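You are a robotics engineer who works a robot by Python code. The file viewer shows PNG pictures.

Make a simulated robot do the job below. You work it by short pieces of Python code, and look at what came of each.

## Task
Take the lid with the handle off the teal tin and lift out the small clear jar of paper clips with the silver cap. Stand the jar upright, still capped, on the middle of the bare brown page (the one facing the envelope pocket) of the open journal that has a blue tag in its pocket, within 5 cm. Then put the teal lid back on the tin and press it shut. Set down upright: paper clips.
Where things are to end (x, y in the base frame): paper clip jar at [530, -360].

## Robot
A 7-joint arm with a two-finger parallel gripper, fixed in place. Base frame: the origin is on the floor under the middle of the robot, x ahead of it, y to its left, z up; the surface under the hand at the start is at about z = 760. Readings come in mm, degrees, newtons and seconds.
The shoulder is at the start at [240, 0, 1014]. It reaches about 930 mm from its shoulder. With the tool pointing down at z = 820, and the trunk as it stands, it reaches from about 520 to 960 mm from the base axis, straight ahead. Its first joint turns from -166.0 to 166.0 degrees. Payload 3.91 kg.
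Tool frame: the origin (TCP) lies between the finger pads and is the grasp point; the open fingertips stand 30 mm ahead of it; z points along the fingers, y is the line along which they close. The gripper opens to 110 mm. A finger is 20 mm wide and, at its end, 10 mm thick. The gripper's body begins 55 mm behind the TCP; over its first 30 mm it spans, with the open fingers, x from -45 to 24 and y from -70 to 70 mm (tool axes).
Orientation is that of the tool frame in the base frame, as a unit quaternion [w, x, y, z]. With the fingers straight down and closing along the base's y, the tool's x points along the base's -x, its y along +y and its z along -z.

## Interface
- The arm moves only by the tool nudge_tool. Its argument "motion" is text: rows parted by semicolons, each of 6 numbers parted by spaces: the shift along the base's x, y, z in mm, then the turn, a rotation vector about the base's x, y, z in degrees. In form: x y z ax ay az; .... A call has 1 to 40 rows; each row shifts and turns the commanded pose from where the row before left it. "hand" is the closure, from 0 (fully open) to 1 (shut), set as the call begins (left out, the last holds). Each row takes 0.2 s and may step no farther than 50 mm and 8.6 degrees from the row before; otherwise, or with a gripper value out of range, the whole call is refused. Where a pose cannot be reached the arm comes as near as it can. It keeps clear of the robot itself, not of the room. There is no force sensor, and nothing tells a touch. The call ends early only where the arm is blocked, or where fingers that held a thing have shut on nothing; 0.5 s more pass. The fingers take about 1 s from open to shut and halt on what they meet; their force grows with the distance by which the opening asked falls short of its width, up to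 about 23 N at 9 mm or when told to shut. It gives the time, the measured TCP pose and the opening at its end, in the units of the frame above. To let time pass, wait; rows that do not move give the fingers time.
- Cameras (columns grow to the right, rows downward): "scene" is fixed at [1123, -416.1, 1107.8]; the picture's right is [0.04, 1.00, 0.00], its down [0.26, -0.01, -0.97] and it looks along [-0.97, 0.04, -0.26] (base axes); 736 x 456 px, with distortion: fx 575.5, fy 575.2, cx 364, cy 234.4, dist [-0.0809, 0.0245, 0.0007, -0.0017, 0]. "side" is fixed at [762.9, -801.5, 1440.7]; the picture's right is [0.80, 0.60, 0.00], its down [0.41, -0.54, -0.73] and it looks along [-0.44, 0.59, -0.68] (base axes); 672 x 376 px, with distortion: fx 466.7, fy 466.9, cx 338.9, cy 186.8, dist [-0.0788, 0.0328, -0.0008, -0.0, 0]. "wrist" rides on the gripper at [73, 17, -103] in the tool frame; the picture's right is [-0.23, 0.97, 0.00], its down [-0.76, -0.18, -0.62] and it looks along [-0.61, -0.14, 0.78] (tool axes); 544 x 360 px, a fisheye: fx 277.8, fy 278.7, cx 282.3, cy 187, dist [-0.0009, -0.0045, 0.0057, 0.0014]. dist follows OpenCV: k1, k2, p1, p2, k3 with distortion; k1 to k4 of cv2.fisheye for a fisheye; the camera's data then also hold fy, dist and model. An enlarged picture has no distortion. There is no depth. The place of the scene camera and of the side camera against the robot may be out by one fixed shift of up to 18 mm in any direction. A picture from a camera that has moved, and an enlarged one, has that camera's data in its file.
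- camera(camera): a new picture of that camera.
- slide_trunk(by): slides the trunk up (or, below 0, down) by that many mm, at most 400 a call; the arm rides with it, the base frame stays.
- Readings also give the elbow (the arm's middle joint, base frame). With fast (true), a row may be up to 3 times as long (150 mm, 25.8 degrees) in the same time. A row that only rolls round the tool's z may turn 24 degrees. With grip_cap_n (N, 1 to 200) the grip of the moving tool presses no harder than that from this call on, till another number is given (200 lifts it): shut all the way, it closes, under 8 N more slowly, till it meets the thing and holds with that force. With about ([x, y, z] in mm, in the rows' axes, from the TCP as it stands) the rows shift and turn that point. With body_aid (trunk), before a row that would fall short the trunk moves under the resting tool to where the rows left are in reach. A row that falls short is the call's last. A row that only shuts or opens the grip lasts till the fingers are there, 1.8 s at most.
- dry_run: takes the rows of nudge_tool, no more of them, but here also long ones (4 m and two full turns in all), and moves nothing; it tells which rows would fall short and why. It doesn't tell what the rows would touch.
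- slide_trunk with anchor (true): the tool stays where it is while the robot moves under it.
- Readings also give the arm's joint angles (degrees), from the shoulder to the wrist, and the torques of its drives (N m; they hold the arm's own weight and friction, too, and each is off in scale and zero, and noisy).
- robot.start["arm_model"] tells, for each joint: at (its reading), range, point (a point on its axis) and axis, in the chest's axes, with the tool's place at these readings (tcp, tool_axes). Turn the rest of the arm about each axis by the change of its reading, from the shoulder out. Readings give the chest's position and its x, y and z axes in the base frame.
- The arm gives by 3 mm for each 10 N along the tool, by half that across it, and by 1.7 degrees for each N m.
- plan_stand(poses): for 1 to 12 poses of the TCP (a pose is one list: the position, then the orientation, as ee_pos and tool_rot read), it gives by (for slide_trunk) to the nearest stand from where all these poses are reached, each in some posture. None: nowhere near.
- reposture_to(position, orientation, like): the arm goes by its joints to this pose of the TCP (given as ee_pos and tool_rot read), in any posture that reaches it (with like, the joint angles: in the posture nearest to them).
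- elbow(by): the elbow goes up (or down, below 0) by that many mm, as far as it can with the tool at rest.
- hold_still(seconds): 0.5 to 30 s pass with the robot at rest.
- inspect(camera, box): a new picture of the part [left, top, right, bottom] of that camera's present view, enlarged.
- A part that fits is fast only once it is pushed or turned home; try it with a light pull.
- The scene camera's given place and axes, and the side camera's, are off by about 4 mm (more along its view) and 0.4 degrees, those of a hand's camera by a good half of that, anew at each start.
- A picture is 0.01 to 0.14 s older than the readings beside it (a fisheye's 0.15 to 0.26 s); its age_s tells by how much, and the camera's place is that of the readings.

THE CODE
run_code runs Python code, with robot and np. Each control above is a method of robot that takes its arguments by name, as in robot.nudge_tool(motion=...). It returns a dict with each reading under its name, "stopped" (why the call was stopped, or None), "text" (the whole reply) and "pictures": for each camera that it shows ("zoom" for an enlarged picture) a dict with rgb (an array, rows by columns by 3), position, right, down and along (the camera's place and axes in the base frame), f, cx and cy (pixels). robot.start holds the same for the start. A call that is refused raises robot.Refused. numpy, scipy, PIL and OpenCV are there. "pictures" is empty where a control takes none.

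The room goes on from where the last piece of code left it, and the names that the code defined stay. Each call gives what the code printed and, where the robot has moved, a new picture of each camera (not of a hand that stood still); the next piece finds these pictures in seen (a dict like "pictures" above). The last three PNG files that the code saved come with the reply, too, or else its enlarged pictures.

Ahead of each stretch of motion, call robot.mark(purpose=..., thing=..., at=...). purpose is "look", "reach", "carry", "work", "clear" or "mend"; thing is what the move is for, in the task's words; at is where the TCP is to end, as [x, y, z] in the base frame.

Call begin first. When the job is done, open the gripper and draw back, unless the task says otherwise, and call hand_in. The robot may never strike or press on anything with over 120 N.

Request:
begin()

```text
The code runs in /workdir/runs/start0.
time: 0.0
ee_pos: [622.7, -236.4, 1063.0]
tool_rot: [-0.001, -0.001, 1.0, 0.0]
opening: 110.0
joint angles: [-18.8, 101.9, 61.5, 100.0, -108.3, -115.2, -88.4]
joint torques: [0.95, 22.57, -6.46, -2.5, -0.06, 0.18, 0.04]
elbow: [580.4, 82.5, 1103.2]
trunk travel left (down, up): [-529.0, 154.0]
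chest position: [140.2, -0.6, 1014.2]
chest axes: [[1.0, 0.0, 0.0], [0.0, 1.0, 0.0], [0.0, 0.0, 1.0]]
at 0 s; pictures: scene, wrist, side
```

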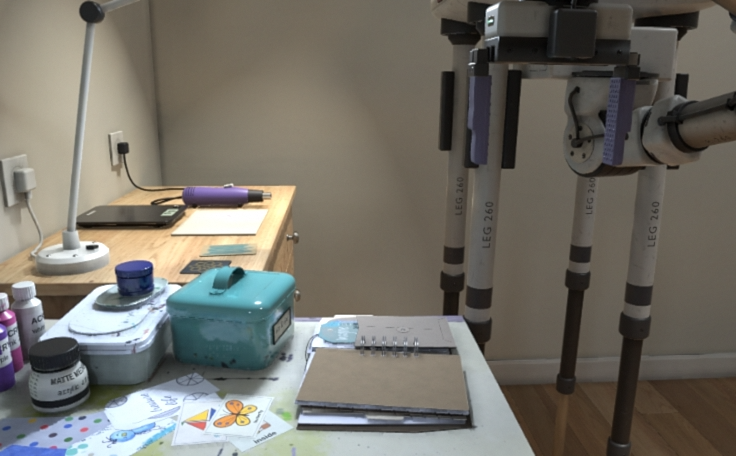

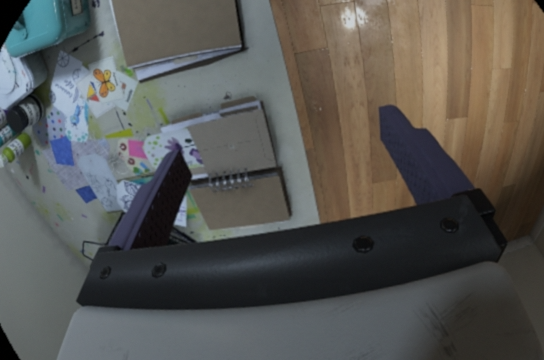

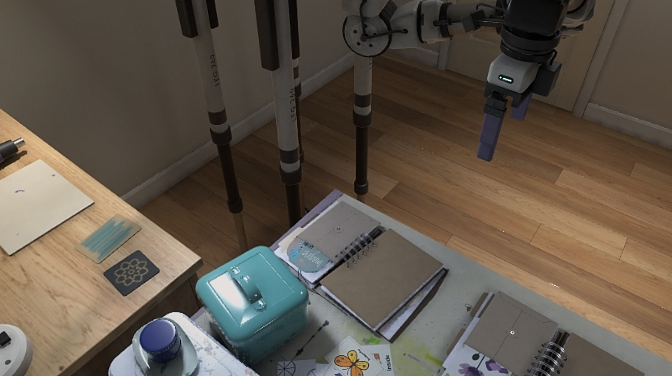

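```python
print(robot.start['text'])
print(robot.start.keys())
print(robot.start['arm_model'])
for k,v in robot.start['pictures'].items():
    print(k,{a:b for a,b in v.items() if a!='rgb'})
z1=robot.inspect(camera='scene',box=[150,245,320,385])
z2=robot.inspect(camera='side',box=[180,230,330,376])
z3=robot.inspect(camera='side',box=[250,180,470,350])
for z in (z1,z2,z3):
    print(z['text']); print({a:(b if a!='rgb' else b.shape) for a,b in z['pictures']['zoom'].items()})
```

```text
time: 0.0
ee_pos: [622.7, -236.4, 1063.0]
tool_rot: [-0.001, -0.001, 1.0, 0.0]
opening: 110.0
joint angles: [-18.8, 101.9, 61.5, 100.0, -108.3, -115.2, -88.4]
joint torques: [0.95, 22.57, -6.46, -2.5, -0.06, 0.18, 0.04]
elbow: [580.4, 82.5, 1103.2]
trunk travel left (down, up): [-529.0, 154.0]
chest position: [140.2, -0.6, 1014.2]
chest axes: [[1.0, 0.0, 0.0], [0.0, 1.0, 0.0], [0.0, 0.0, 1.0]]
dict_keys(['stopped', 'text', 'time', 'ee_pos', 'tool_rot', 'opening', 'joint angles', 'joint torques', 'elbow', 'trunk travel left (down, up)', 'chest position', 'chest axes', 'pictures', 'arm_model'])
{'at': [-18.81, 101.9, 61.46, 99.96, -108.3, -115.16, -88.37], 'range': [[-164.0, 164.0], [-66.0, 124.0], [-147.0, 147.0], [2.0, 147.0], [-164.0, 164.0], [-115.0, 115.0], [-172.0, 172.0]], 'point': [[100.0, 0.0, 100.0], [100.0, 0.0, 0.0], [200.0, 34.1, 22.3], [440.1, 83.1, 90.7], [476.6, -15.4, 149.7], [483.2, -236.9, 253.7], [483.2, -236.9, 183.7]], 'axis': [[0.0, 0.0, -1.0], [0.3225, -0.9466, 0.0], [0.9262, 0.3156, 0.2062], [0.3255, -0.3938, -0.8596], [0.0269, -0.9049, 0.4248], [-0.9996, -0.0297, 0.0002], [-0.0002, 0.0005, -1.0]], 'slides': [False, False, False, False, False, False, False], 'tcp': [483.1, -236.8, 48.7], 'tool_axes': [[-1.0, -0.0012, 0.0002], [-0.0012, 1.0, 0.0005], [-0.0002, 0.0005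, -1.0]]}
scene {'position': array([1123. , -416.1, 1107.8]), 'right': array([0.0442, 0.999 , 0.    ]), 'down': array([ 0.2565, -0.0113, -0.9665]), 'along': array([-0.9655,  0.0427, -0.2568]), 'f': 575.5, 'cx': 364.0, 'cy': 234.4, 'fy': 575.2, 'dist': array([-0.0809,  0.0245,  0.0007, -0.0017,  0.    ]), 'model': 'radial', 'age_s': 0.075}
wrist {'position': array([ 549.5, -218.5, 1164. ]), 'right': array([2.260e-01, 9.741e-01, 7.000e-04]), 'down': array([ 0.7616, -0.1772,  0.6233]), 'along': array([ 0.6073, -0.1403, -0.782 ]), 'f': 277.8, 'cx': 282.3, 'cy': 187.0, 'fy': 278.7, 'dist': array([-0.0009, -0.0045,  0.0057,  0.0014]), 'model': 'fisheye', 'age_s': 0.233}
side {'position': array([ 762.9, -801.5, 1440.7]), 'right': array([0.7966, 0.6046, 0.    ]), 'down': array([ 0.41  , -0.5402, -0.7349]), 'along': array([-0.4443,  0.5854, -0.6782]), 'f': 466.7, 'cx': 338.9, 'cy': 186.8, 'fy': 466.9, 'dist': array([-0.0788,  0.0328, -0.0008, -0.    ,  0.    ]), 'model': 'radial', 'age_s': 0.064}
3.20 times; it has an f, cx and cy of its own
{'position': array([1123. , -416.1, 1107.8]), 'right': array([0.0442, 0.999 , 0.    ]), 'down': array([ 0.2565, -0.0113, -0.9665]), 'along': array([-0.9655,  0.0427, -0.2568]), 'f': 1839.0, 'cx': 784.7, 'cy': -33.9, 'age_s': 0.075, 'rgb': (454, 736, 3)}
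2.52 times; it has an f, cx and cy of its own
{'position': array([ 762.9, -801.5, 1440.7]), 'right': array([0.7966, 0.6046, 0.    ]), 'down': array([ 0.41  , -0.5402, -0.7349]), 'along': array([-0.4443,  0.5854, -0.6782]), 'f': 1174.3, 'cx': 551.3, 'cy': -108.8, 'age_s': 0.064, 'rgb': (378, 672, 3)}
2.19 times; it has an f, cx and cy of its own
{'position': array([ 762.9, -801.5, 1440.7]), 'right': array([0.7966, 0.6046, 0.    ]), 'down': array([ 0.41  , -0.5402, -0.7349]), 'along': array([-0.4443,  0.5854, -0.6782]), 'f': 1020.8, 'cx': 288.8, 'cy': 14.8, 'age_s': 0.064, 'rgb': (378, 672, 3)}
at 0 s; pictures: 002_zoom.png, 003_zoom.png, 004_zoom.png
```

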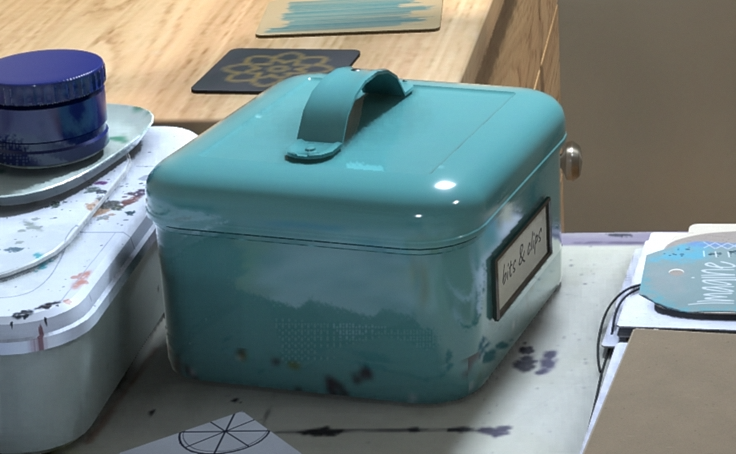

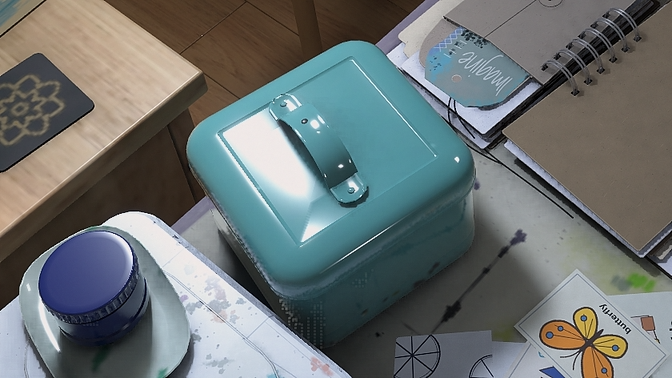

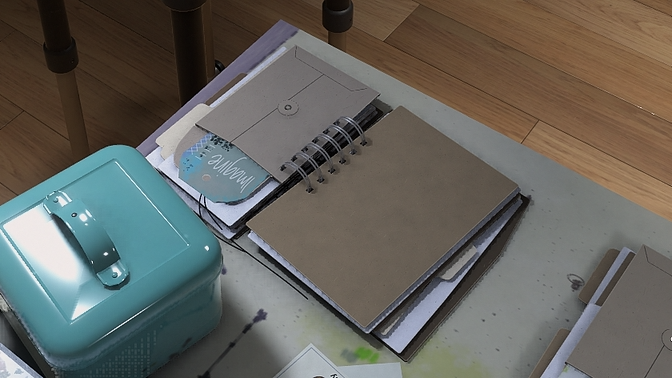

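```python
import cv2
from PIL import Image, ImageDraw
from scipy.spatial.transform import Rotation as Rot
def ray(p,u,v):
    fx=p['f']; fy=p.get('fy',fx)
    K=np.array([[fx,0,p['cx']],[0,fy,p['cy']],[0,0,1.]])
    pt=np.array([[[u,v]]],float)
    if 'dist' in p and p.get('model')=='fisheye':
        x,y=cv2.fisheye.undistortPoints(pt,K,np.array(p['dist'],float))[0,0]
    elif 'dist' in p:
        x,y=cv2.undistortPoints(pt,K,np.array(p['dist'],float))[0,0]
    else:
        x,y=(u-p['cx'])/fx,(v-p['cy'])/fy
    d=x*np.array(p['right'])+y*np.array(p['down'])+np.array(p['along'])
    return np.array(p['position'],float),d/np.linalg.norm(d)
def onz(p,u,v,z):
    o,d=ray(p,u,v); return o+d*(z-o[2])/d[2]
def tri(*obs):
    A=np.zeros((3,3));b=np.zeros(3);R=[]
    for p,u,v in obs:
        o,d=ray(p,u,v);M=np.eye(3)-np.outer(d,d);A+=M;b+=M@o;R.append((o,M))
    X=np.linalg.solve(A,b)
    return X.round(1),[round(float(np.linalg.norm(M@(X-o))),1) for o,M in R]
def proj(p,X):
    X=np.atleast_2d(np.array(X,float))-np.array(p['position'])
    c=np.stack([X@np.array(p['right']),X@np.array(p['down']),X@np.array(p['along'])],1)
    fx=p['f']; fy=p.get('fy',fx)
    K=np.array([[fx,0,p['cx']],[0,fy,p['cy']],[0,0,1.]])
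    if 'dist' in p and p.get('model')=='fisheye':
        return cv2.fisheye.projectPoints(c[None],np.zeros(3),np.zeros(3),K,np.array(p['dist'],float))[0][0]
    elif 'dist' in p:
        return cv2.projectPoints(c,np.zeros(3),np.zeros(3),K,np.array(p['dist'],float))[0][:,0]
    return np.stack([c[:,0]/c[:,2]*fx+p['cx'],c[:,1]/c[:,2]*fy+p['cy']],1)
def zoom(cam,box):
    return robot.inspect(camera=cam,box=box)['pictures']['zoom']
Z1,Z2,Z3=[z['pictures']['zoom'] for z in (z1,z2,z3)]
S0=robot.start['pictures']
Za=zoom('scene',[180,250,300,326]); Zb=zoom('side',[195,252,307,315]); Zc=zoom('scene',[440,40,680,190])
```

```text
at 0 s; pictures: 005_zoom.png, 006_zoom.png, 007_zoom.png
```

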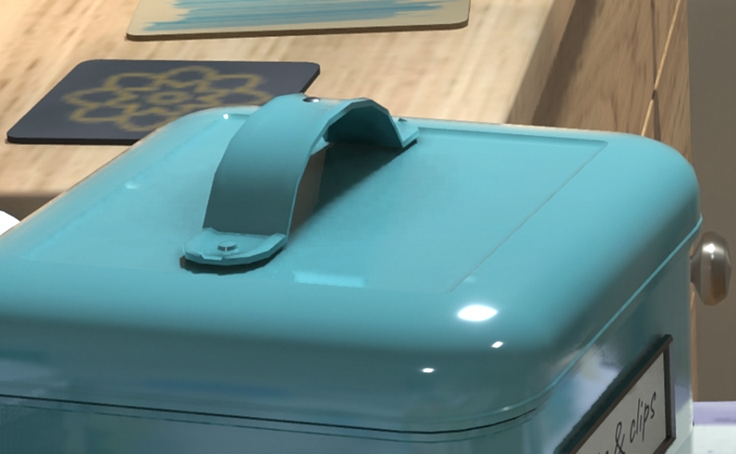

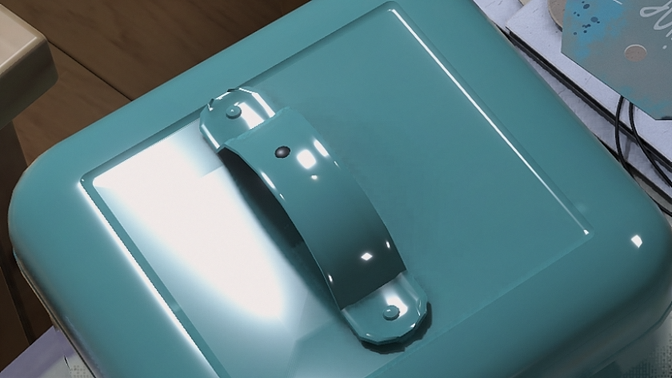

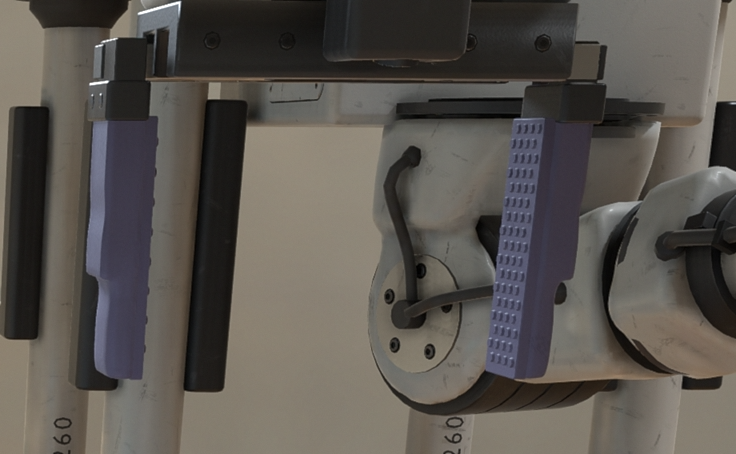

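```python
print('near rivet',tri((Za,227,246),(Zb,391,312)))
print('far rivet',tri((Za,405,120),(Zb,233,111)))
print('spot',tri((Za,312,100),(Zb,282,152)))
print('panel c1',tri((Za,607,142),(Zb,393,3)))
print('panel c2',tri((Za,452,290),(Zb,593,236)))
print('panel c3',tri((Za,226,116),(Zb,82,181)))
Zd=zoom('side',[450,80,560,170]); Ze=zoom('scene',[280,300,490,440])
def draw(p,pts,name,lines=None,scale=1):
    im=Image.fromarray(p['rgb']).convert('RGB')
    if scale!=1: im=im.resize((im.width*scale,im.height*scale),Image.BICUBIC)
    d=ImageDraw.Draw(im)
    if pts is not None and len(pts):
        for u,v in (proj(p,pts)+.5)*scale-.5:
            d.ellipse([u-2,v-2,u+2,v+2],outline=(255,0,0))
    for L in lines or []:
        uv=(proj(p,L)+.5)*scale-.5
        d.line([tuple(x) for x in uv],fill=(255,255,0))
    im.save(name)
ee=np.array(robot.start['ee_pos'])
tips=[ee+[sx*10,sy*(55+t),-30] for sx in(-1,1) for sy in (-1,1) for t in (0,10)]
draw(Zc,tips,'a.png'); draw(Zd,tips,'b.png'); draw(Ze,[[530,-360,775]],'c.png')
```

```text
near rivet (array([ 442.4, -569.7,  856.2]), [1.3, 1.3])
far rivet (array([ 363.3, -547.3,  855.3]), [1.8, 1.8])
spot (array([ 396.8, -559.3,  873.3]), [1.2, 1.2])
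panel c1 (array([ 372.3, -497.5,  854.1]), [1.0, 1.0])
panel c2 (array([ 465.6, -520.5,  853.9]), [0.3, 0.3])
panel c3 (array([ 350.1, -589. ,  854.5]), [1.1, 1.1])
at 0 s; pictures: a.png, b.png, c.png
```

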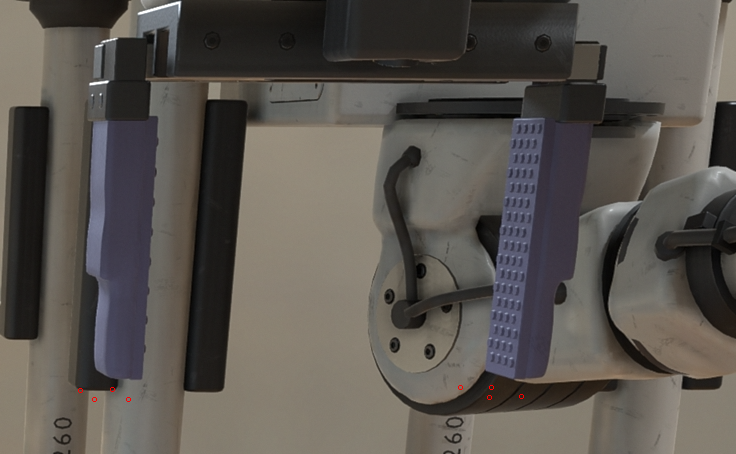

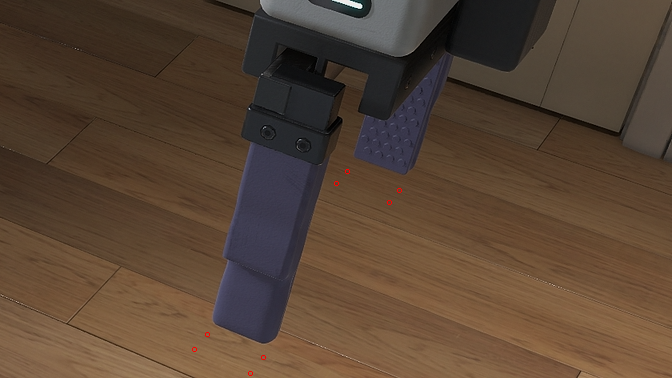

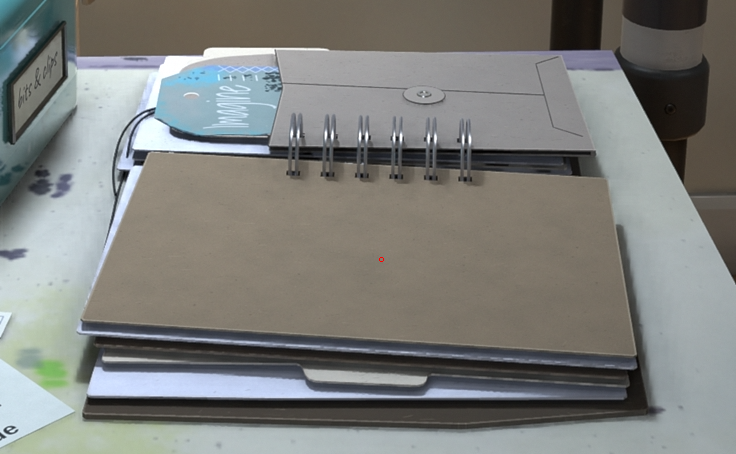

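```python
for nm,a,b,true in [('+y inner x-',(486,372),(355,157),ee+[-10,55,-30]),('+y inner x+',(516,379),(406,174),ee+[10,55,-30]),('-y outer x+',(108,379),(268,343),ee+[10,-65,-30]),('-y outer x-',(95,370),(213,323),ee+[-10,-65,-30])]:
    X,e=tri((Zc,*a),(Zd,*b)); print(nm,X,e,X-true)
# page corners
pc=[((148,153),(247,224)),((607,179),(400,106)),((636,355),(518,186)),((81,320),(365,328))]
P=[]
for a,b in pc:
    X,e=tri((Ze,*a),(Z3,*b));P.append(X);print(X,e)
print(np.mean(P,0))
Zw=zoom('wrist',[90,0,270,110]); Zw2=zoom('wrist',[0,0,150,100]); Zw3=zoom('wrist',[150,85,330,240])
print({a:b for a,b in Zw.items() if a!='rgb'})
```

```text
+y inner x- [ 614.1 -173.4 1039.3] [1.6, 1.6] [1.4 8.  6.3]
+y inner x+ [ 633.2 -173.1 1039.6] [1.5, 1.5] [0.5 8.3 6.6]
-y outer x+ [ 633.7 -296.7 1040.9] [2.1, 2.1] [1.  4.7 7.9]
-y outer x- [ 614.8 -296.7 1040.6] [1.5, 1.5] [2.1 4.7 7.6]
[ 451.4 -445.5  781.5] [1.8, 1.8]
[ 478.  -266.6  779.1] [1.1, 1.1]
[ 601.  -282.6  779.2] [1.3, 1.3]
[ 574.5 -463.7  780.9] [1.5, 1.5]
[ 526.225 -364.6    780.175]
{'position': array([ 549.5, -218.5, 1164. ]), 'right': array([2.260e-01, 9.741e-01, 7.000e-04]), 'down': array([ 0.7616, -0.1772,  0.6233]), 'along': array([ 0.6073, -0.1403, -0.782 ]), 'f': 551.2, 'cx': 569.0, 'cy': 625.9, 'age_s': 0.233}
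at 0 s; pictures: 010_zoom.png, 011_zoom.png, 012_zoom.png
```

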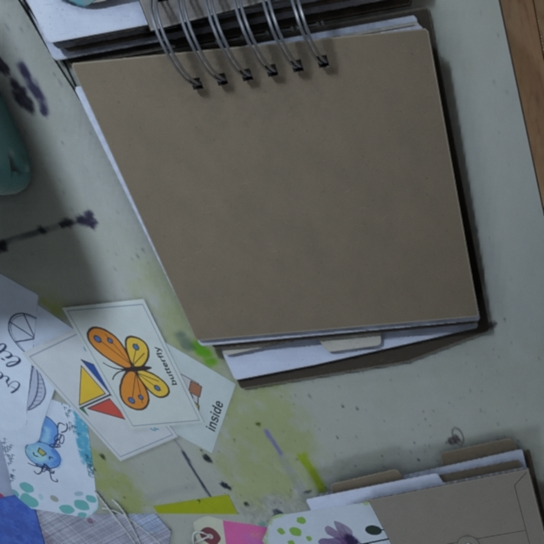

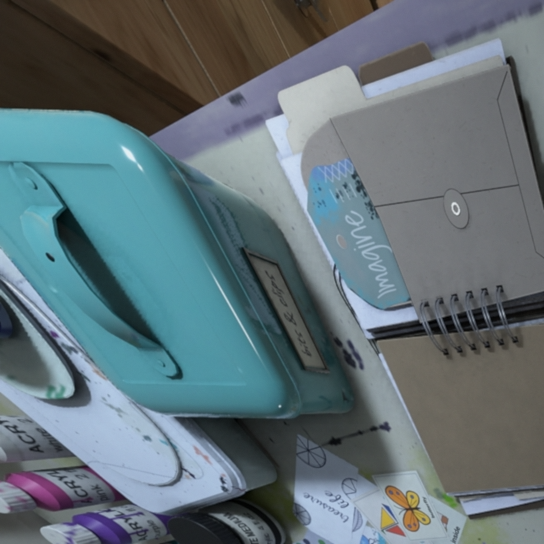

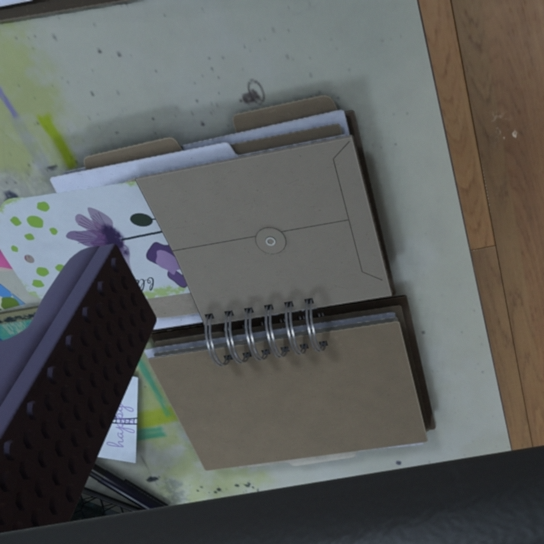

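```python
from scipy.optimize import least_squares
def Rq(q): return Rot.from_quat([q[1],q[2],q[3],q[0]])
R0=Rq(robot.start['tool_rot'])
def tag(p,cam,R=None):
    p['cam']=cam; p['R']=R; return p
for p in (Z1,Za,Zc,Ze,S0['scene']): tag(p,'scene')
for p in (Z2,Z3,Zb,Zd,S0['side']): tag(p,'side')
for p in (Zw,Zw2,Zw3,S0['wrist']): tag(p,'wrist',R0)
def corr(p,x=None):
    if x is None: x=CAL
    c=p['cam']; q=dict(p)
    if c=='scene': t=x[0:3]+x[3:6]; r=x[6:9]
    elif c=='side': t=x[0:3]+x[9:12]; r=x[12:15]
    else: t=p['R'].apply(x[15:18]); r=p['R'].apply(x[18:21])
    R=Rot.from_rotvec(np.radians(r))
    q['position']=np.array(p['position'])+t
    for k in('right','down','along'): q[k]=R.apply(np.array(p[k]))
    return q
OBS={
 'p1':[(Ze,148,153),(Z3,247,224),(Zw,73,63)],
 'p2':[(Ze,607,179),(Z3,400,106),(Zw,428,29)],
 'p3':[(Ze,636,355),(Z3,518,186),(Zw,478,316)],
 'p4':[(Ze,81,320),(Z3,365,328),(Zw,199,341)],
 'rn':[(Za,227,246),(Zb,391,312),(Zw2,161,364)],
 'rf':[(Za,405,120),(Zb,233,111),(Zw2,31,183)],
 'spot':[(Za,312,100),(Zb,282,152),(Zw2,50,257)],
 'c1':[(Za,607,142),(Zb,393,3),(Zw2,108,164)],
 'button':[(Ze,424,94),(Z3,288,107),(Zw2,456,209)],
 'hole':[(Ze,190,96),(Z3,207,177),(Zw2,341,241)],
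}
KN=[(ee+[-10,56,-30],[(Zc,486,372),(Zd,355,157)]),(ee+[10,56,-30],[(Zc,516,379),(Zd,406,174)]),(ee+[10,-66,-30],[(Zc,108,379),(Zd,268,343)]),(ee+[-10,-66,-30],[(Zc,95,370),(Zd,213,323)])]
def bundle():
    global CAL,PT
    names=list(OBS)
    X0=np.concatenate([np.zeros(21)]+[tri(*OBS[n])[0] for n in names])
    sig=np.array([10]*3+[3]*3+[.3]*3+[3]*3+[.3]*3+[1.5]*3+[.2]*3)
    def res(x):
        r=list(x[:21]/sig)
        for i,n in enumerate(names):
            X=x[21+3*i:24+3*i]
            for p,u,v in OBS[n]:
                q=corr(p,x); 
                o,d=ray(q,u,v); e=np.cross(d,X-o); r+=list(e/0.6)
        for X,ob in KN:
            for p,u,v in ob:
                o,d=ray(corr(p,x),u,v); r+=list(np.cross(d,X-o)/1.2)
        return np.array(r)
    s=least_squares(res,X0)
    CAL=s.x[:21]; PT={n:s.x[21+3*i:24+3*i] for i,n in enumerate(names)}
    cov=np.linalg.inv(s.jac.T@s.jac); sd=np.sqrt(np.diag(cov))
    print('cost',s.cost); print(CAL.reshape(-1,3).round(2))
    for i,n in enumerate(names): print(n,PT[n].round(1),sd[21+3*i:24+3*i].round(1))
bundle()
print(np.mean([PT['p%d'%i] for i in (1,2,3,4)],0))
```

```text
cost 35.9905187947616
[[-2.75 -3.56 -8.62]
 [-0.69  0.6   0.34]
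 [ 0.23  0.14  0.2 ]
 [ 0.44 -0.92 -1.11]
 [-0.05  0.11 -0.11]
 [-0.01 -0.24  0.15]
 [ 0.08 -0.11  0.05]]
p1 [ 447.8 -449.7  773.6] [1.7 1.5 2.2]
p2 [ 476.4 -272.3  773.3] [1.5 1.1 2.1]
p3 [ 599.  -288.4  773.3] [1.2 1.1 1.9]
p4 [ 571.7 -468.1  773.4] [1.4 1.5 2. ]
rn [ 440.2 -574.3  848.9] [1.8 2.  1.9]
rf [ 363.9 -552.5  850. ] [2.1 1.9 2. ]
spot [ 394.6 -563.9  865.9] [1.9 1.9 1.9]
c1 [ 369.9 -502.4  847.4] [2.  1.7 1.9]
button [ 402.2 -335.2  777.1] [1.9 1.2 2.2]
hole [ 394.1 -434.   774.3] [1.9 1.5 2.2]
[ 523.72999302 -369.62467149  773.38209196]
at 0 s; pictures: none, as the robot has not moved
```

```python
def ortho(p,z,xr,yr,s=1.0,grid=50,name=None,lines=None):
    # image: right=+y, down=+x
    xs=np.arange(xr[0],xr[1],1/s); ys=np.arange(yr[0],yr[1],1/s)
    Xg,Yg=np.meshgrid(xs,ys,indexing='ij')
    Pn=np.stack([Xg.ravel(),Yg.ravel(),np.full(Xg.size,z)],1)
    uv=proj(p,Pn).reshape(len(xs),len(ys),2).astype(np.float32)
    im=cv2.remap(p['rgb'],uv[...,0],uv[...,1],cv2.INTER_CUBIC)
    im=Image.fromarray(im); d=ImageDraw.Draw(im,'RGBA')
    for x in range(int(np.ceil(xr[0]/grid)*grid),int(xr[1]),grid):
        d.line([(0,(x-xr[0])*s),(im.width,(x-xr[0])*s)],fill=(255,0,0,70)); d.text((2,(x-xr[0])*s),str(x),fill=(255,255,0,255))
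    for y in range(int(np.ceil(yr[0]/grid)*grid),int(yr[1]),grid):
        d.line([((y-yr[0])*s,0),((y-yr[0])*s,im.height)],fill=(255,0,0,70)); d.text(((y-yr[0])*s+2,2),str(y),fill=(255,255,0,255))
    for L in lines or []:
        d.line([((q[1]-yr[0])*s,(q[0]-xr[0])*s) for q in L],fill=(255,255,0,255))
    if name: im.save(name)
    return im
ortho(corr(S0['side']),760,(200,900),(-850,-180),1.2,name='a.png')
ortho(corr(S0['wrist']),760,(300,1000),(-850,-180),1.2,name='b.png')
ortho(corr(S0['side']),847,(310,500),(-660,-470),4,grid=20,name='c.png');
```

```text
at 0 s; pictures: a.png, b.png, c.png
```

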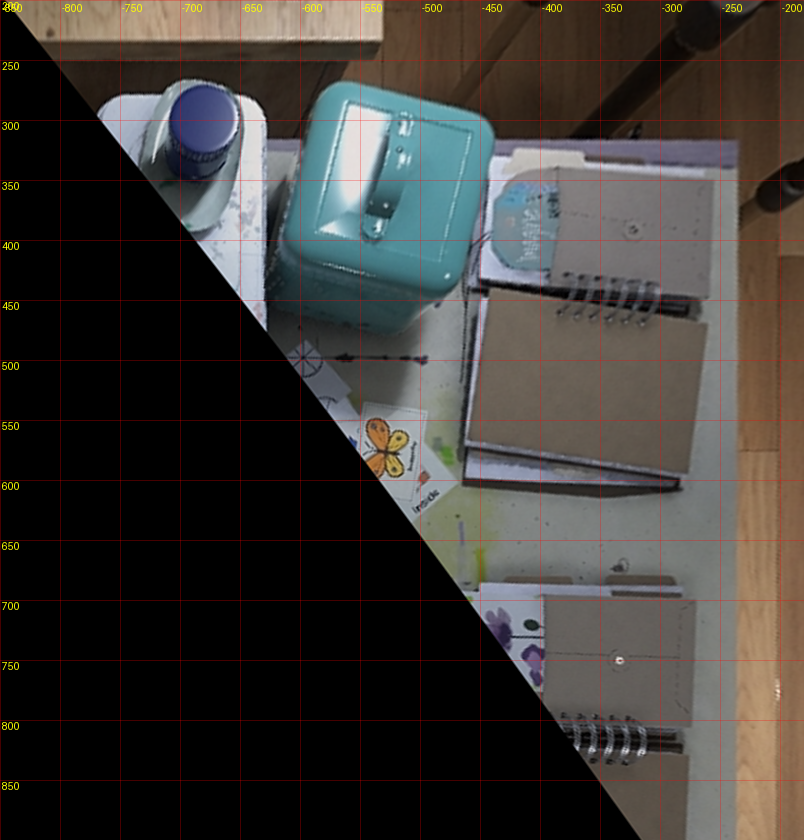

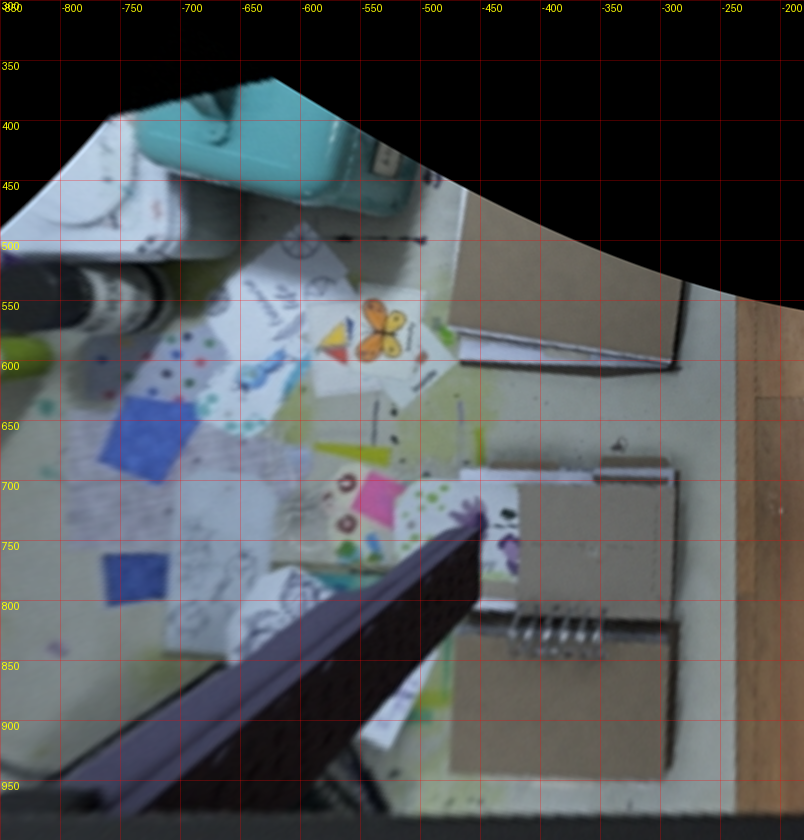

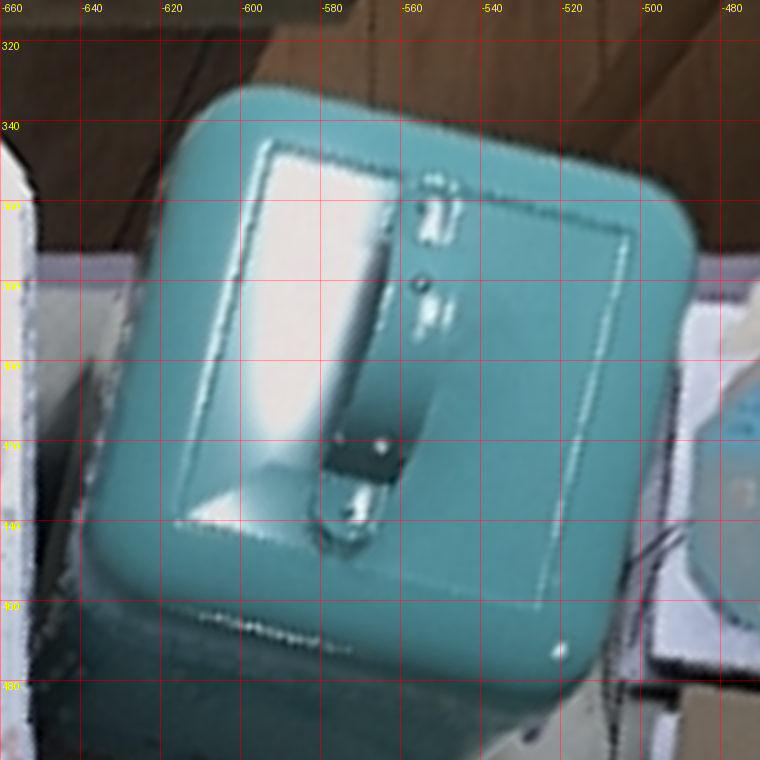

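```python
from scipy.interpolate import splprep, splev
CMD={'p':np.array(robot.start['ee_pos'],float),'yaw':0.0}
def rounded(pts,r=40,n=12):
    pts=[np.array(p,float) for p in pts]; out=[pts[0]]
    for i in range(1,len(pts)-1):
        a,b,c=pts[i-1],pts[i],pts[i+1]
        rr=r[i-1] if hasattr(r,'__len__') else r
        la,lc=np.linalg.norm((a-b)[:3]),np.linalg.norm((c-b)[:3])
        da=min(rr,la*(1 if i==1 else .5)); dc=min(rr,lc*(1 if i==len(pts)-2 else .5))
        p0=b+(a-b)*da/la; p2=b+(c-b)*dc/lc
        for t in np.linspace(0,1,n): out.append((1-t)**2*p0+2*t*(1-t)*b+t*t*p2)
    out.append(pts[-1]); return np.array(out)
def plan(wps,step=40,r=40,nmin=2):
    # wps: list of [x,y,z,yaw]
    C=rounded([list(CMD['p'])+[CMD['yaw']]]+[list(w) for w in wps],r)
    dl=np.maximum(np.linalg.norm(np.diff(C[:,:3],axis=0),axis=1),np.abs(np.diff(C[:,3]))*step/7.5)
    s=np.concatenate([[0],np.cumsum(dl)]); L=s[-1]
    n=nmin
    while True:
        k=np.arange(n); w=np.minimum(1,np.minimum(k+1,n-k)/3.0)
        if L*w.max()/w.sum()<=step*w.max(): break
        n+=1
    ss=np.concatenate([[0],np.cumsum(w)/w.sum()*L])
    Q=np.stack([np.interp(ss,s,C[:,j]) for j in range(4)],1)
    D=np.diff(Q.round(2),axis=0)
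    return '; '.join('%.2f %.2f %.2f 0 0 %.2f'%tuple(d) for d in D),Q
def yaw_of(q):
    y=Rq(q).apply([0,1,0]); return np.degrees(np.arctan2(-y[0],y[1]))
def report(r):
    z=Rq(r['tool_rot']).apply([0,0,1])
    print('t',r['time'],'stopped',r['stopped'],'pos',r['ee_pos'],'yaw %.1f'%yaw_of(r['tool_rot']),'tilt',np.degrees(z[:2]).round(2),'open',r['opening'],'\n  q',r['joint angles'],'\n  tq',r['joint torques'],'elbow',r['elbow'],'chest',r['chest position'])
def go(wps,hand=None,step=40,r=40,nmin=2,**kw):
    global LAST
    m,Q=plan(wps,step,r,nmin)
    if hand is not None: kw['hand']=hand
    LAST=robot.nudge_tool(motion=m,**kw)
    CMD['p']=Q[-1,:3].round(2);CMD['yaw']=round(Q[-1,3],2)
    report(LAST); 
    if LAST['stopped']: print(LAST['text'])
    return LAST
m,Q=plan([[402,-562,985,-13.8],[402,-562,930,-13.8]],r=55)
print(Q.round(1))
print(robot.dry_run(motion=m)['text'])
print(robot.dry_run(motion=m+'; 0 0 -50 0 0 0; 0 0 60 0 0 0; 173 0 0 0 0 0; 0 0 -125 0 0 0; 0 0 100 0 0 0; -173 0 0 0 0 0; 0 0 -110 0 0 0; 0 0 110 0 0 0; 125 200 0 0 0 0; 0 0 -100 0 0 0')['text'])
```

```text
[[ 6.2270e+02 -2.3640e+02  1.0630e+03  0.0000e+00]
 [ 6.1540e+02 -2.4720e+02  1.0604e+03 -5.0000e-01]
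 [ 6.0070e+02 -2.6890e+02  1.0552e+03 -1.4000e+00]
 [ 5.7870e+02 -3.0130e+02  1.0474e+03 -2.8000e+00]
 [ 5.5670e+02 -3.3380e+02  1.0397e+03 -4.1000e+00]
 [ 5.3470e+02 -3.6620e+02  1.0319e+03 -5.5000e+00]
 [ 5.1270e+02 -3.9870e+02  1.0241e+03 -6.9000e+00]
 [ 4.9070e+02 -4.3110e+02  1.0163e+03 -8.3000e+00]
 [ 4.6870e+02 -4.6360e+02  1.0086e+03 -9.6000e+00]
 [ 4.4670e+02 -4.9610e+02  1.0008e+03 -1.1000e+01]
 [ 4.2480e+02 -5.2830e+02  9.9200e+02 -1.2400e+01]
 [ 4.0740e+02 -5.5410e+02  9.6830e+02 -1.3500e+01]
 [ 4.0260e+02 -5.6120e+02  9.4330e+02 -1.3800e+01]
 [ 4.0200e+02 -5.6200e+02  9.3000e+02 -1.3800e+01]]
every row is in reach
every row is in reach
at 0 s; pictures: scene, wrist, side
```

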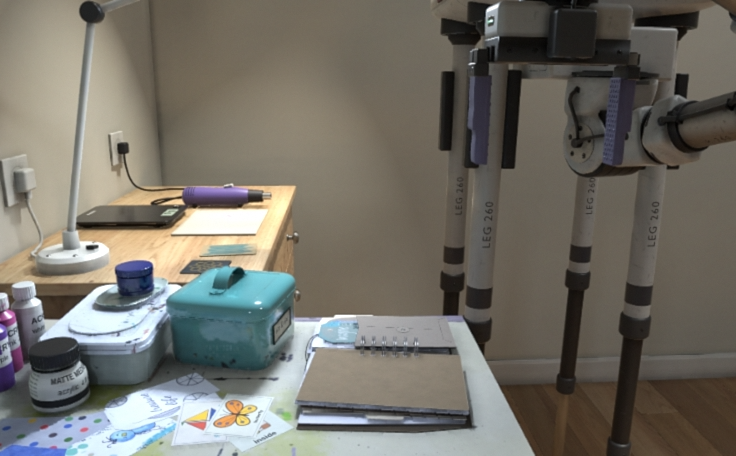

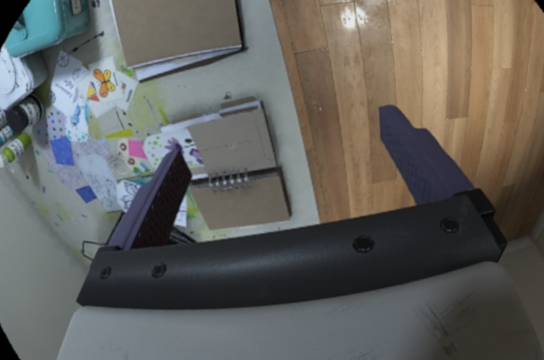

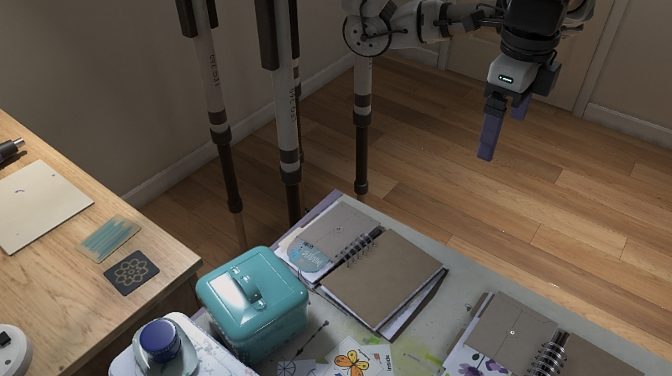

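```python
np.set_printoptions(suppress=True,linewidth=150)
# reference pictures of the shut tin
REF1=tag(zoom('scene',[160,255,305,375]),'scene'); REF2=tag(zoom('side',[185,238,320,372]),'side')
robot.mark(purpose='reach',thing='handle of the teal lid',at=[402,-562,881])
r=go([[402,-562,985,-13.8],[402,-562,925,-13.8]],hand=0.55,r=55)
def wz(box=None):
    p=(robot.inspect(camera='wrist',box=box)['pictures']['zoom'] if box else robot.camera(camera='wrist')['pictures']['wrist'])
    return tag(p,'wrist',Rq(LAST['tool_rot']))
def save(p,name): Image.fromarray(p['rgb']).save(name)
W1=wz(); W1z=wz([170,0,400,200]); A1=tag(zoom('scene',[160,210,305,330]),'scene'); B1=tag(zoom('side',[170,200,320,330]),'side')
save(W1z,'a.png');save(A1,'b.png');save(B1,'c.png')
```

```text
t 3.4 stopped None pos [401.4, -562.5, 925.2] yaw -13.6 tilt [0. 0.] open 49.8 
  q [33.0, 102.8, 87.8, 80.0, -102.3, -94.3, -100.2] 
  tq [0.47, 26.27, -7.34, -2.67, 0.05, 0.33, 0.07] elbow [516.4, -221.0, 1094.4] chest [140.1, -0.6, 1014.1]
at 3 s; pictures: scene, wrist, side, a.png, b.png, c.png
```

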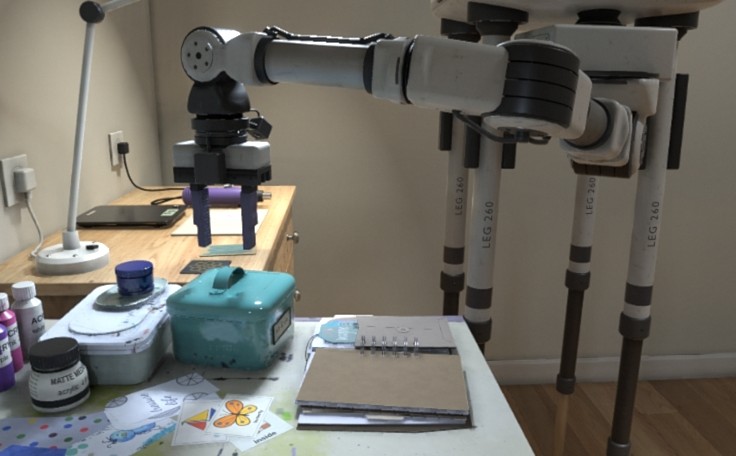

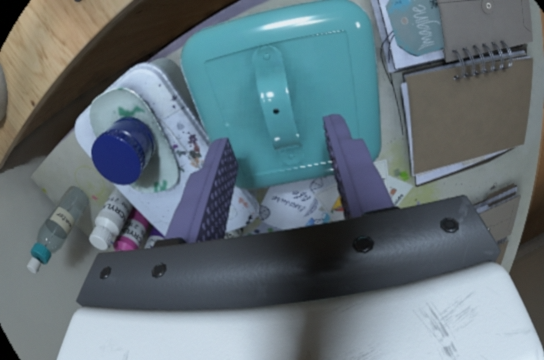

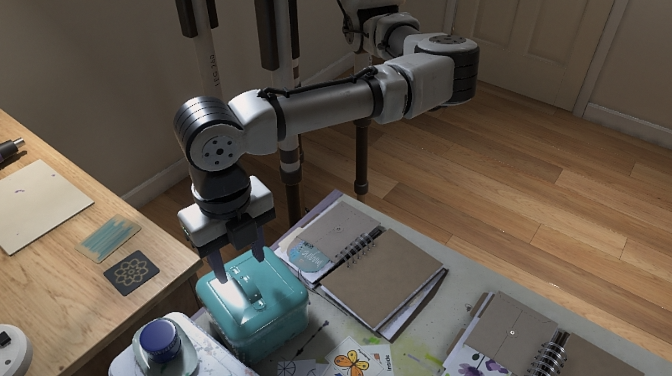

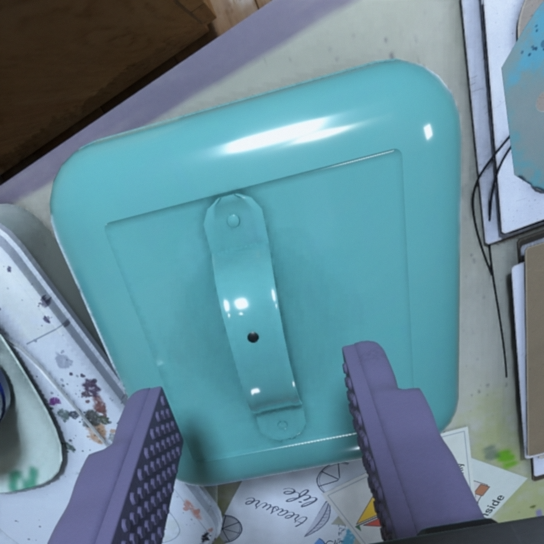

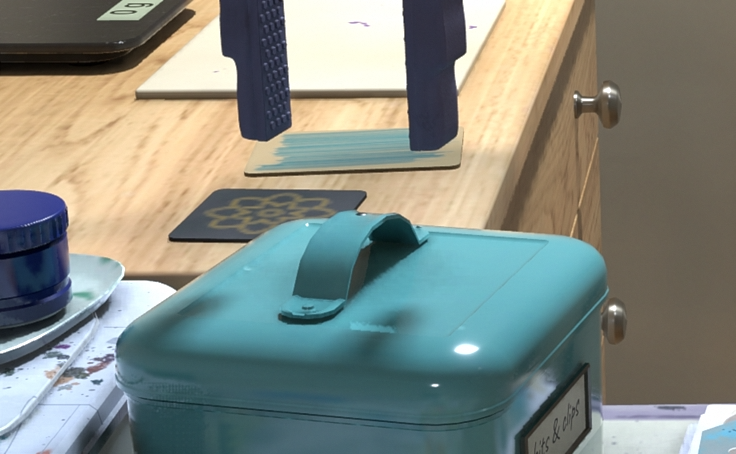

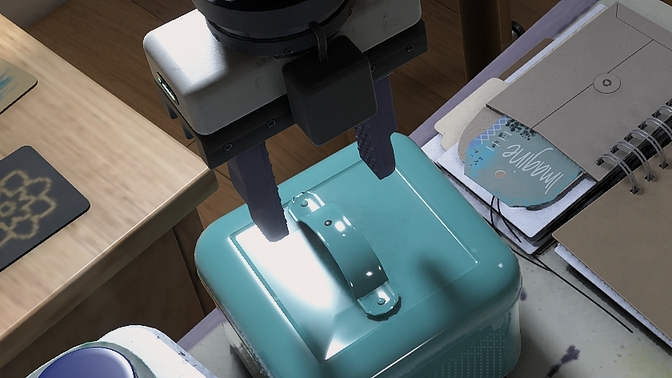

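```python
OBS['rn'].append((W1z,282,425)); OBS['rf'].append((W1z,233,220)); OBS['spot'].append((W1z,252.5,338)); OBS['c1'].append((W1z,401,150))
OBS['c3']=[(Za,226,116),(Zb,82,181),(W1z,105,224)]
e1=np.array(LAST['ee_pos']);R1=Rq(LAST['tool_rot'])
def tp(x,y,z,L=None):
    L=L or LAST
    return np.array(L['ee_pos'])+Rq(L['tool_rot']).apply([x,y,z])
W1p=wz([385,0,544,200]); save(W1p,'c.png')
bundle()
tips=[tp(sx*10,sy*(25.9+t),30) for sx in(-1,1) for sy in (-1,1) for t in (0,10)]
draw(corr(A1),tips,'a.png'); draw(corr(W1z),tips,'b.png',scale=2)
```

```text
cost 45.285670248974306
[[-4.04 -4.22 -8.84]
 [-1.02  0.03  0.52]
 [ 0.3   0.08  0.03]
 [ 0.66 -0.41 -1.32]
 [-0.02  0.12 -0.22]
 [-0.45 -0.29  0.27]
 [-0.02 -0.06  0.25]]
p1 [ 447.1 -448.6  773.2] [1.2 1.1 1.2]
p2 [ 476.3 -271.4  773.2] [1.1 1.  1.1]
p3 [ 598.9 -287.9  773.3] [1.1 1.  1. ]
p4 [ 571.  -467.3  773.2] [1.2 1.1 1.1]
rn [ 439.1 -573.1  848.2] [1.1 1.  1.2]
rf [ 362.8 -551.9  849.4] [1.  1.  1.3]
spot [ 393.8 -562.6  865.4] [1.1 1.  1.2]
c1 [ 369.2 -500.8  847. ] [1.  1.  1.2]
button [ 401.8 -334.   776.9] [1.2 1.  1.2]
hole [ 393.5 -432.8  773.9] [1.2 1.1 1.3]
c3 [ 346.  -591.8  845.9] [1.1 1.1 1.4]
at 3 s; pictures: c.png, a.png, b.png
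```

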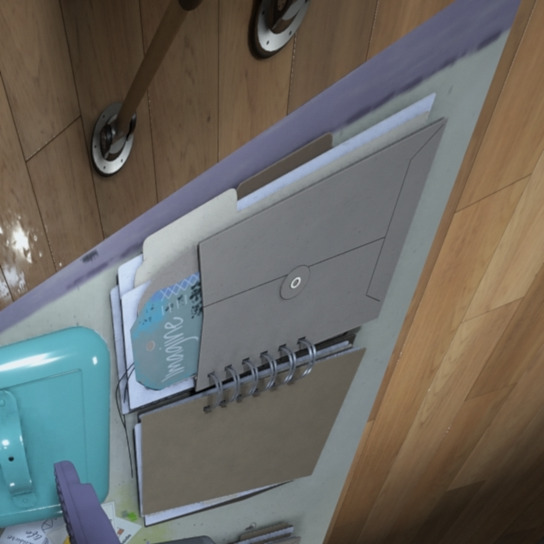

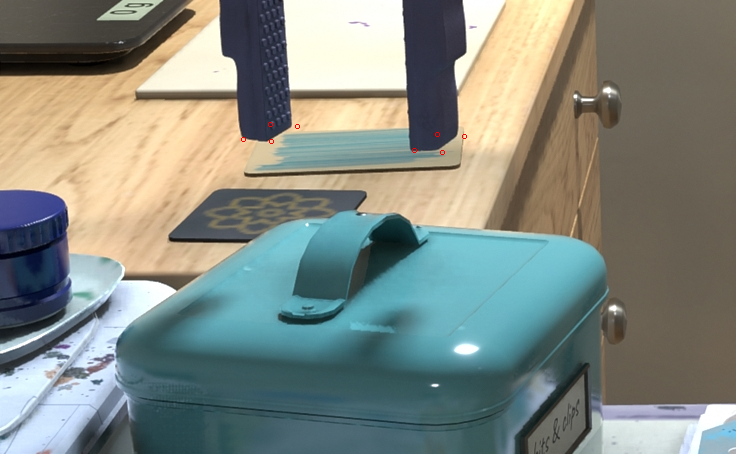

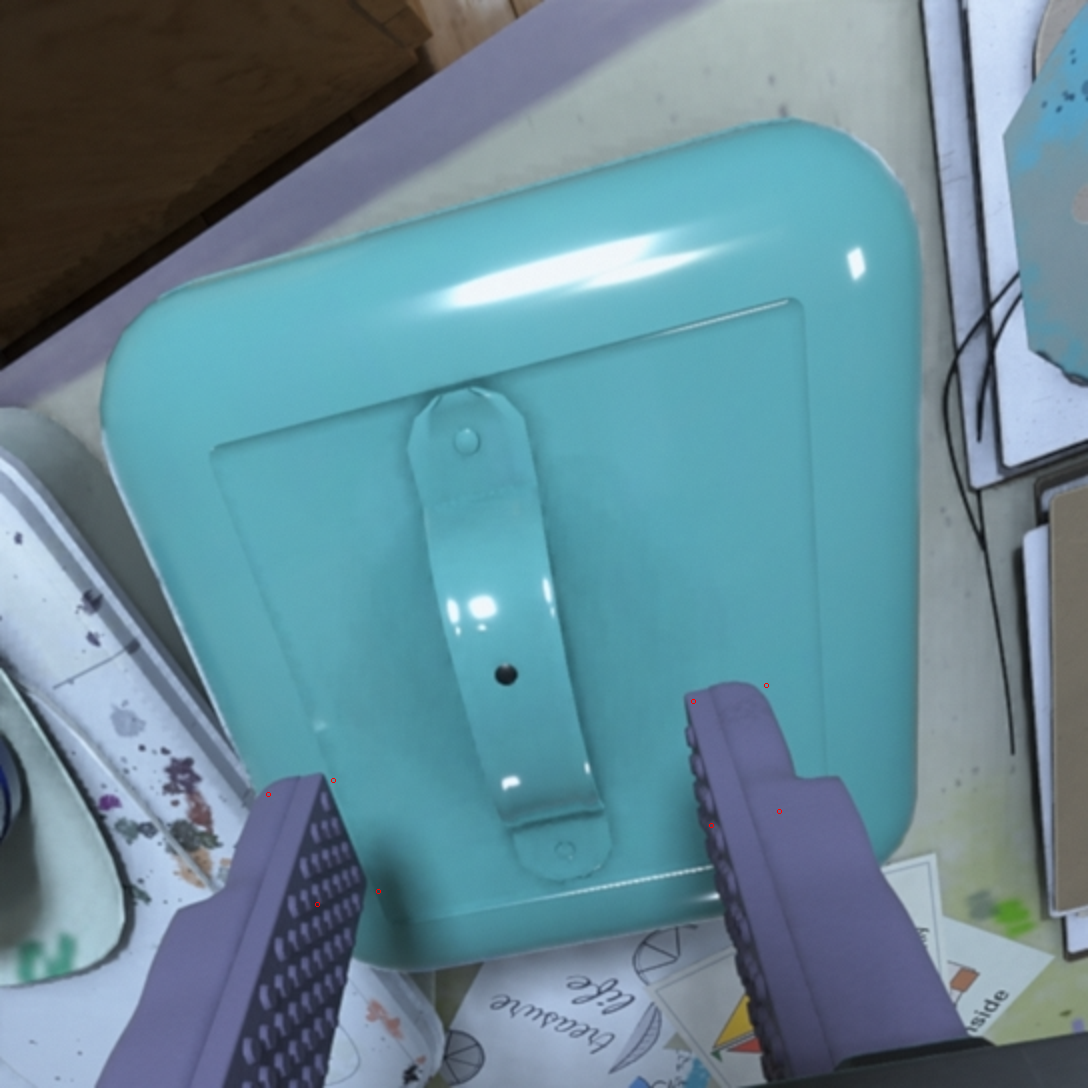

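```python
KN+= [(tp(10,25.9,30),[(W1z,343,346)]),(tp(10,-25.9,30),[(W1z,161.5,386),(A1,291,126)]),(tp(-10,-25.9,30),[(W1z,183,443),(A1,266,141)]),(tp(-10,25.9,30),[(A1,410,150)])]
OBS['button'].append((W1p,295.5,283));OBS['hole'].append((W1p,150.5,346));OBS['p1'].append((W1p,139,414));OBS['p2'].append((W1p,365,348));OBS['p3'].append((W1p,311,475));OBS['p4'].append((W1p,143,514))
bundle()
ortho(corr(W1z),846.5,(320,490),(-650,-480),5,grid=10,name='a.png')
ortho(corr(W1z),865,(350,450),(-610,-510),8,grid=10,name='b.png');
```

```text
cost 57.71377411121803
[[-4.46 -3.77 -9.49]
 [-0.97 -0.07  0.92]
 [ 0.35  0.08 -0.  ]
 [ 0.57 -0.27 -1.78]
 [ 0.04  0.1  -0.24]
 [-0.53  0.45 -0.62]
 [-0.11 -0.09  0.22]]
p1 [ 446.4 -447.9  772.2] [0.7 0.6 0.7]
p2 [ 476.7 -270.5  773.3] [0.7 0.6 0.8]
p3 [ 599.2 -287.   773.6] [0.8 0.6 0.7]
p4 [ 570.9 -466.   772.8] [0.7 0.6 0.7]
rn [ 439.6 -572.1  848.4] [0.7 0.6 0.7]
rf [ 363.2 -550.9  849.4] [0.7 0.6 0.8]
spot [ 394.3 -561.6  865.5] [0.7 0.6 0.7]
c1 [ 369.6 -499.8  847. ] [0.7 0.6 0.8]
button [ 402.2 -333.   777. ] [0.7 0.6 0.8]
hole [ 393.8 -431.7  774. ] [0.7 0.6 0.8]
c3 [ 346.5 -590.8  845.9] [0.8 0.6 0.9]
at 3 s; pictures: a.png, b.png
```

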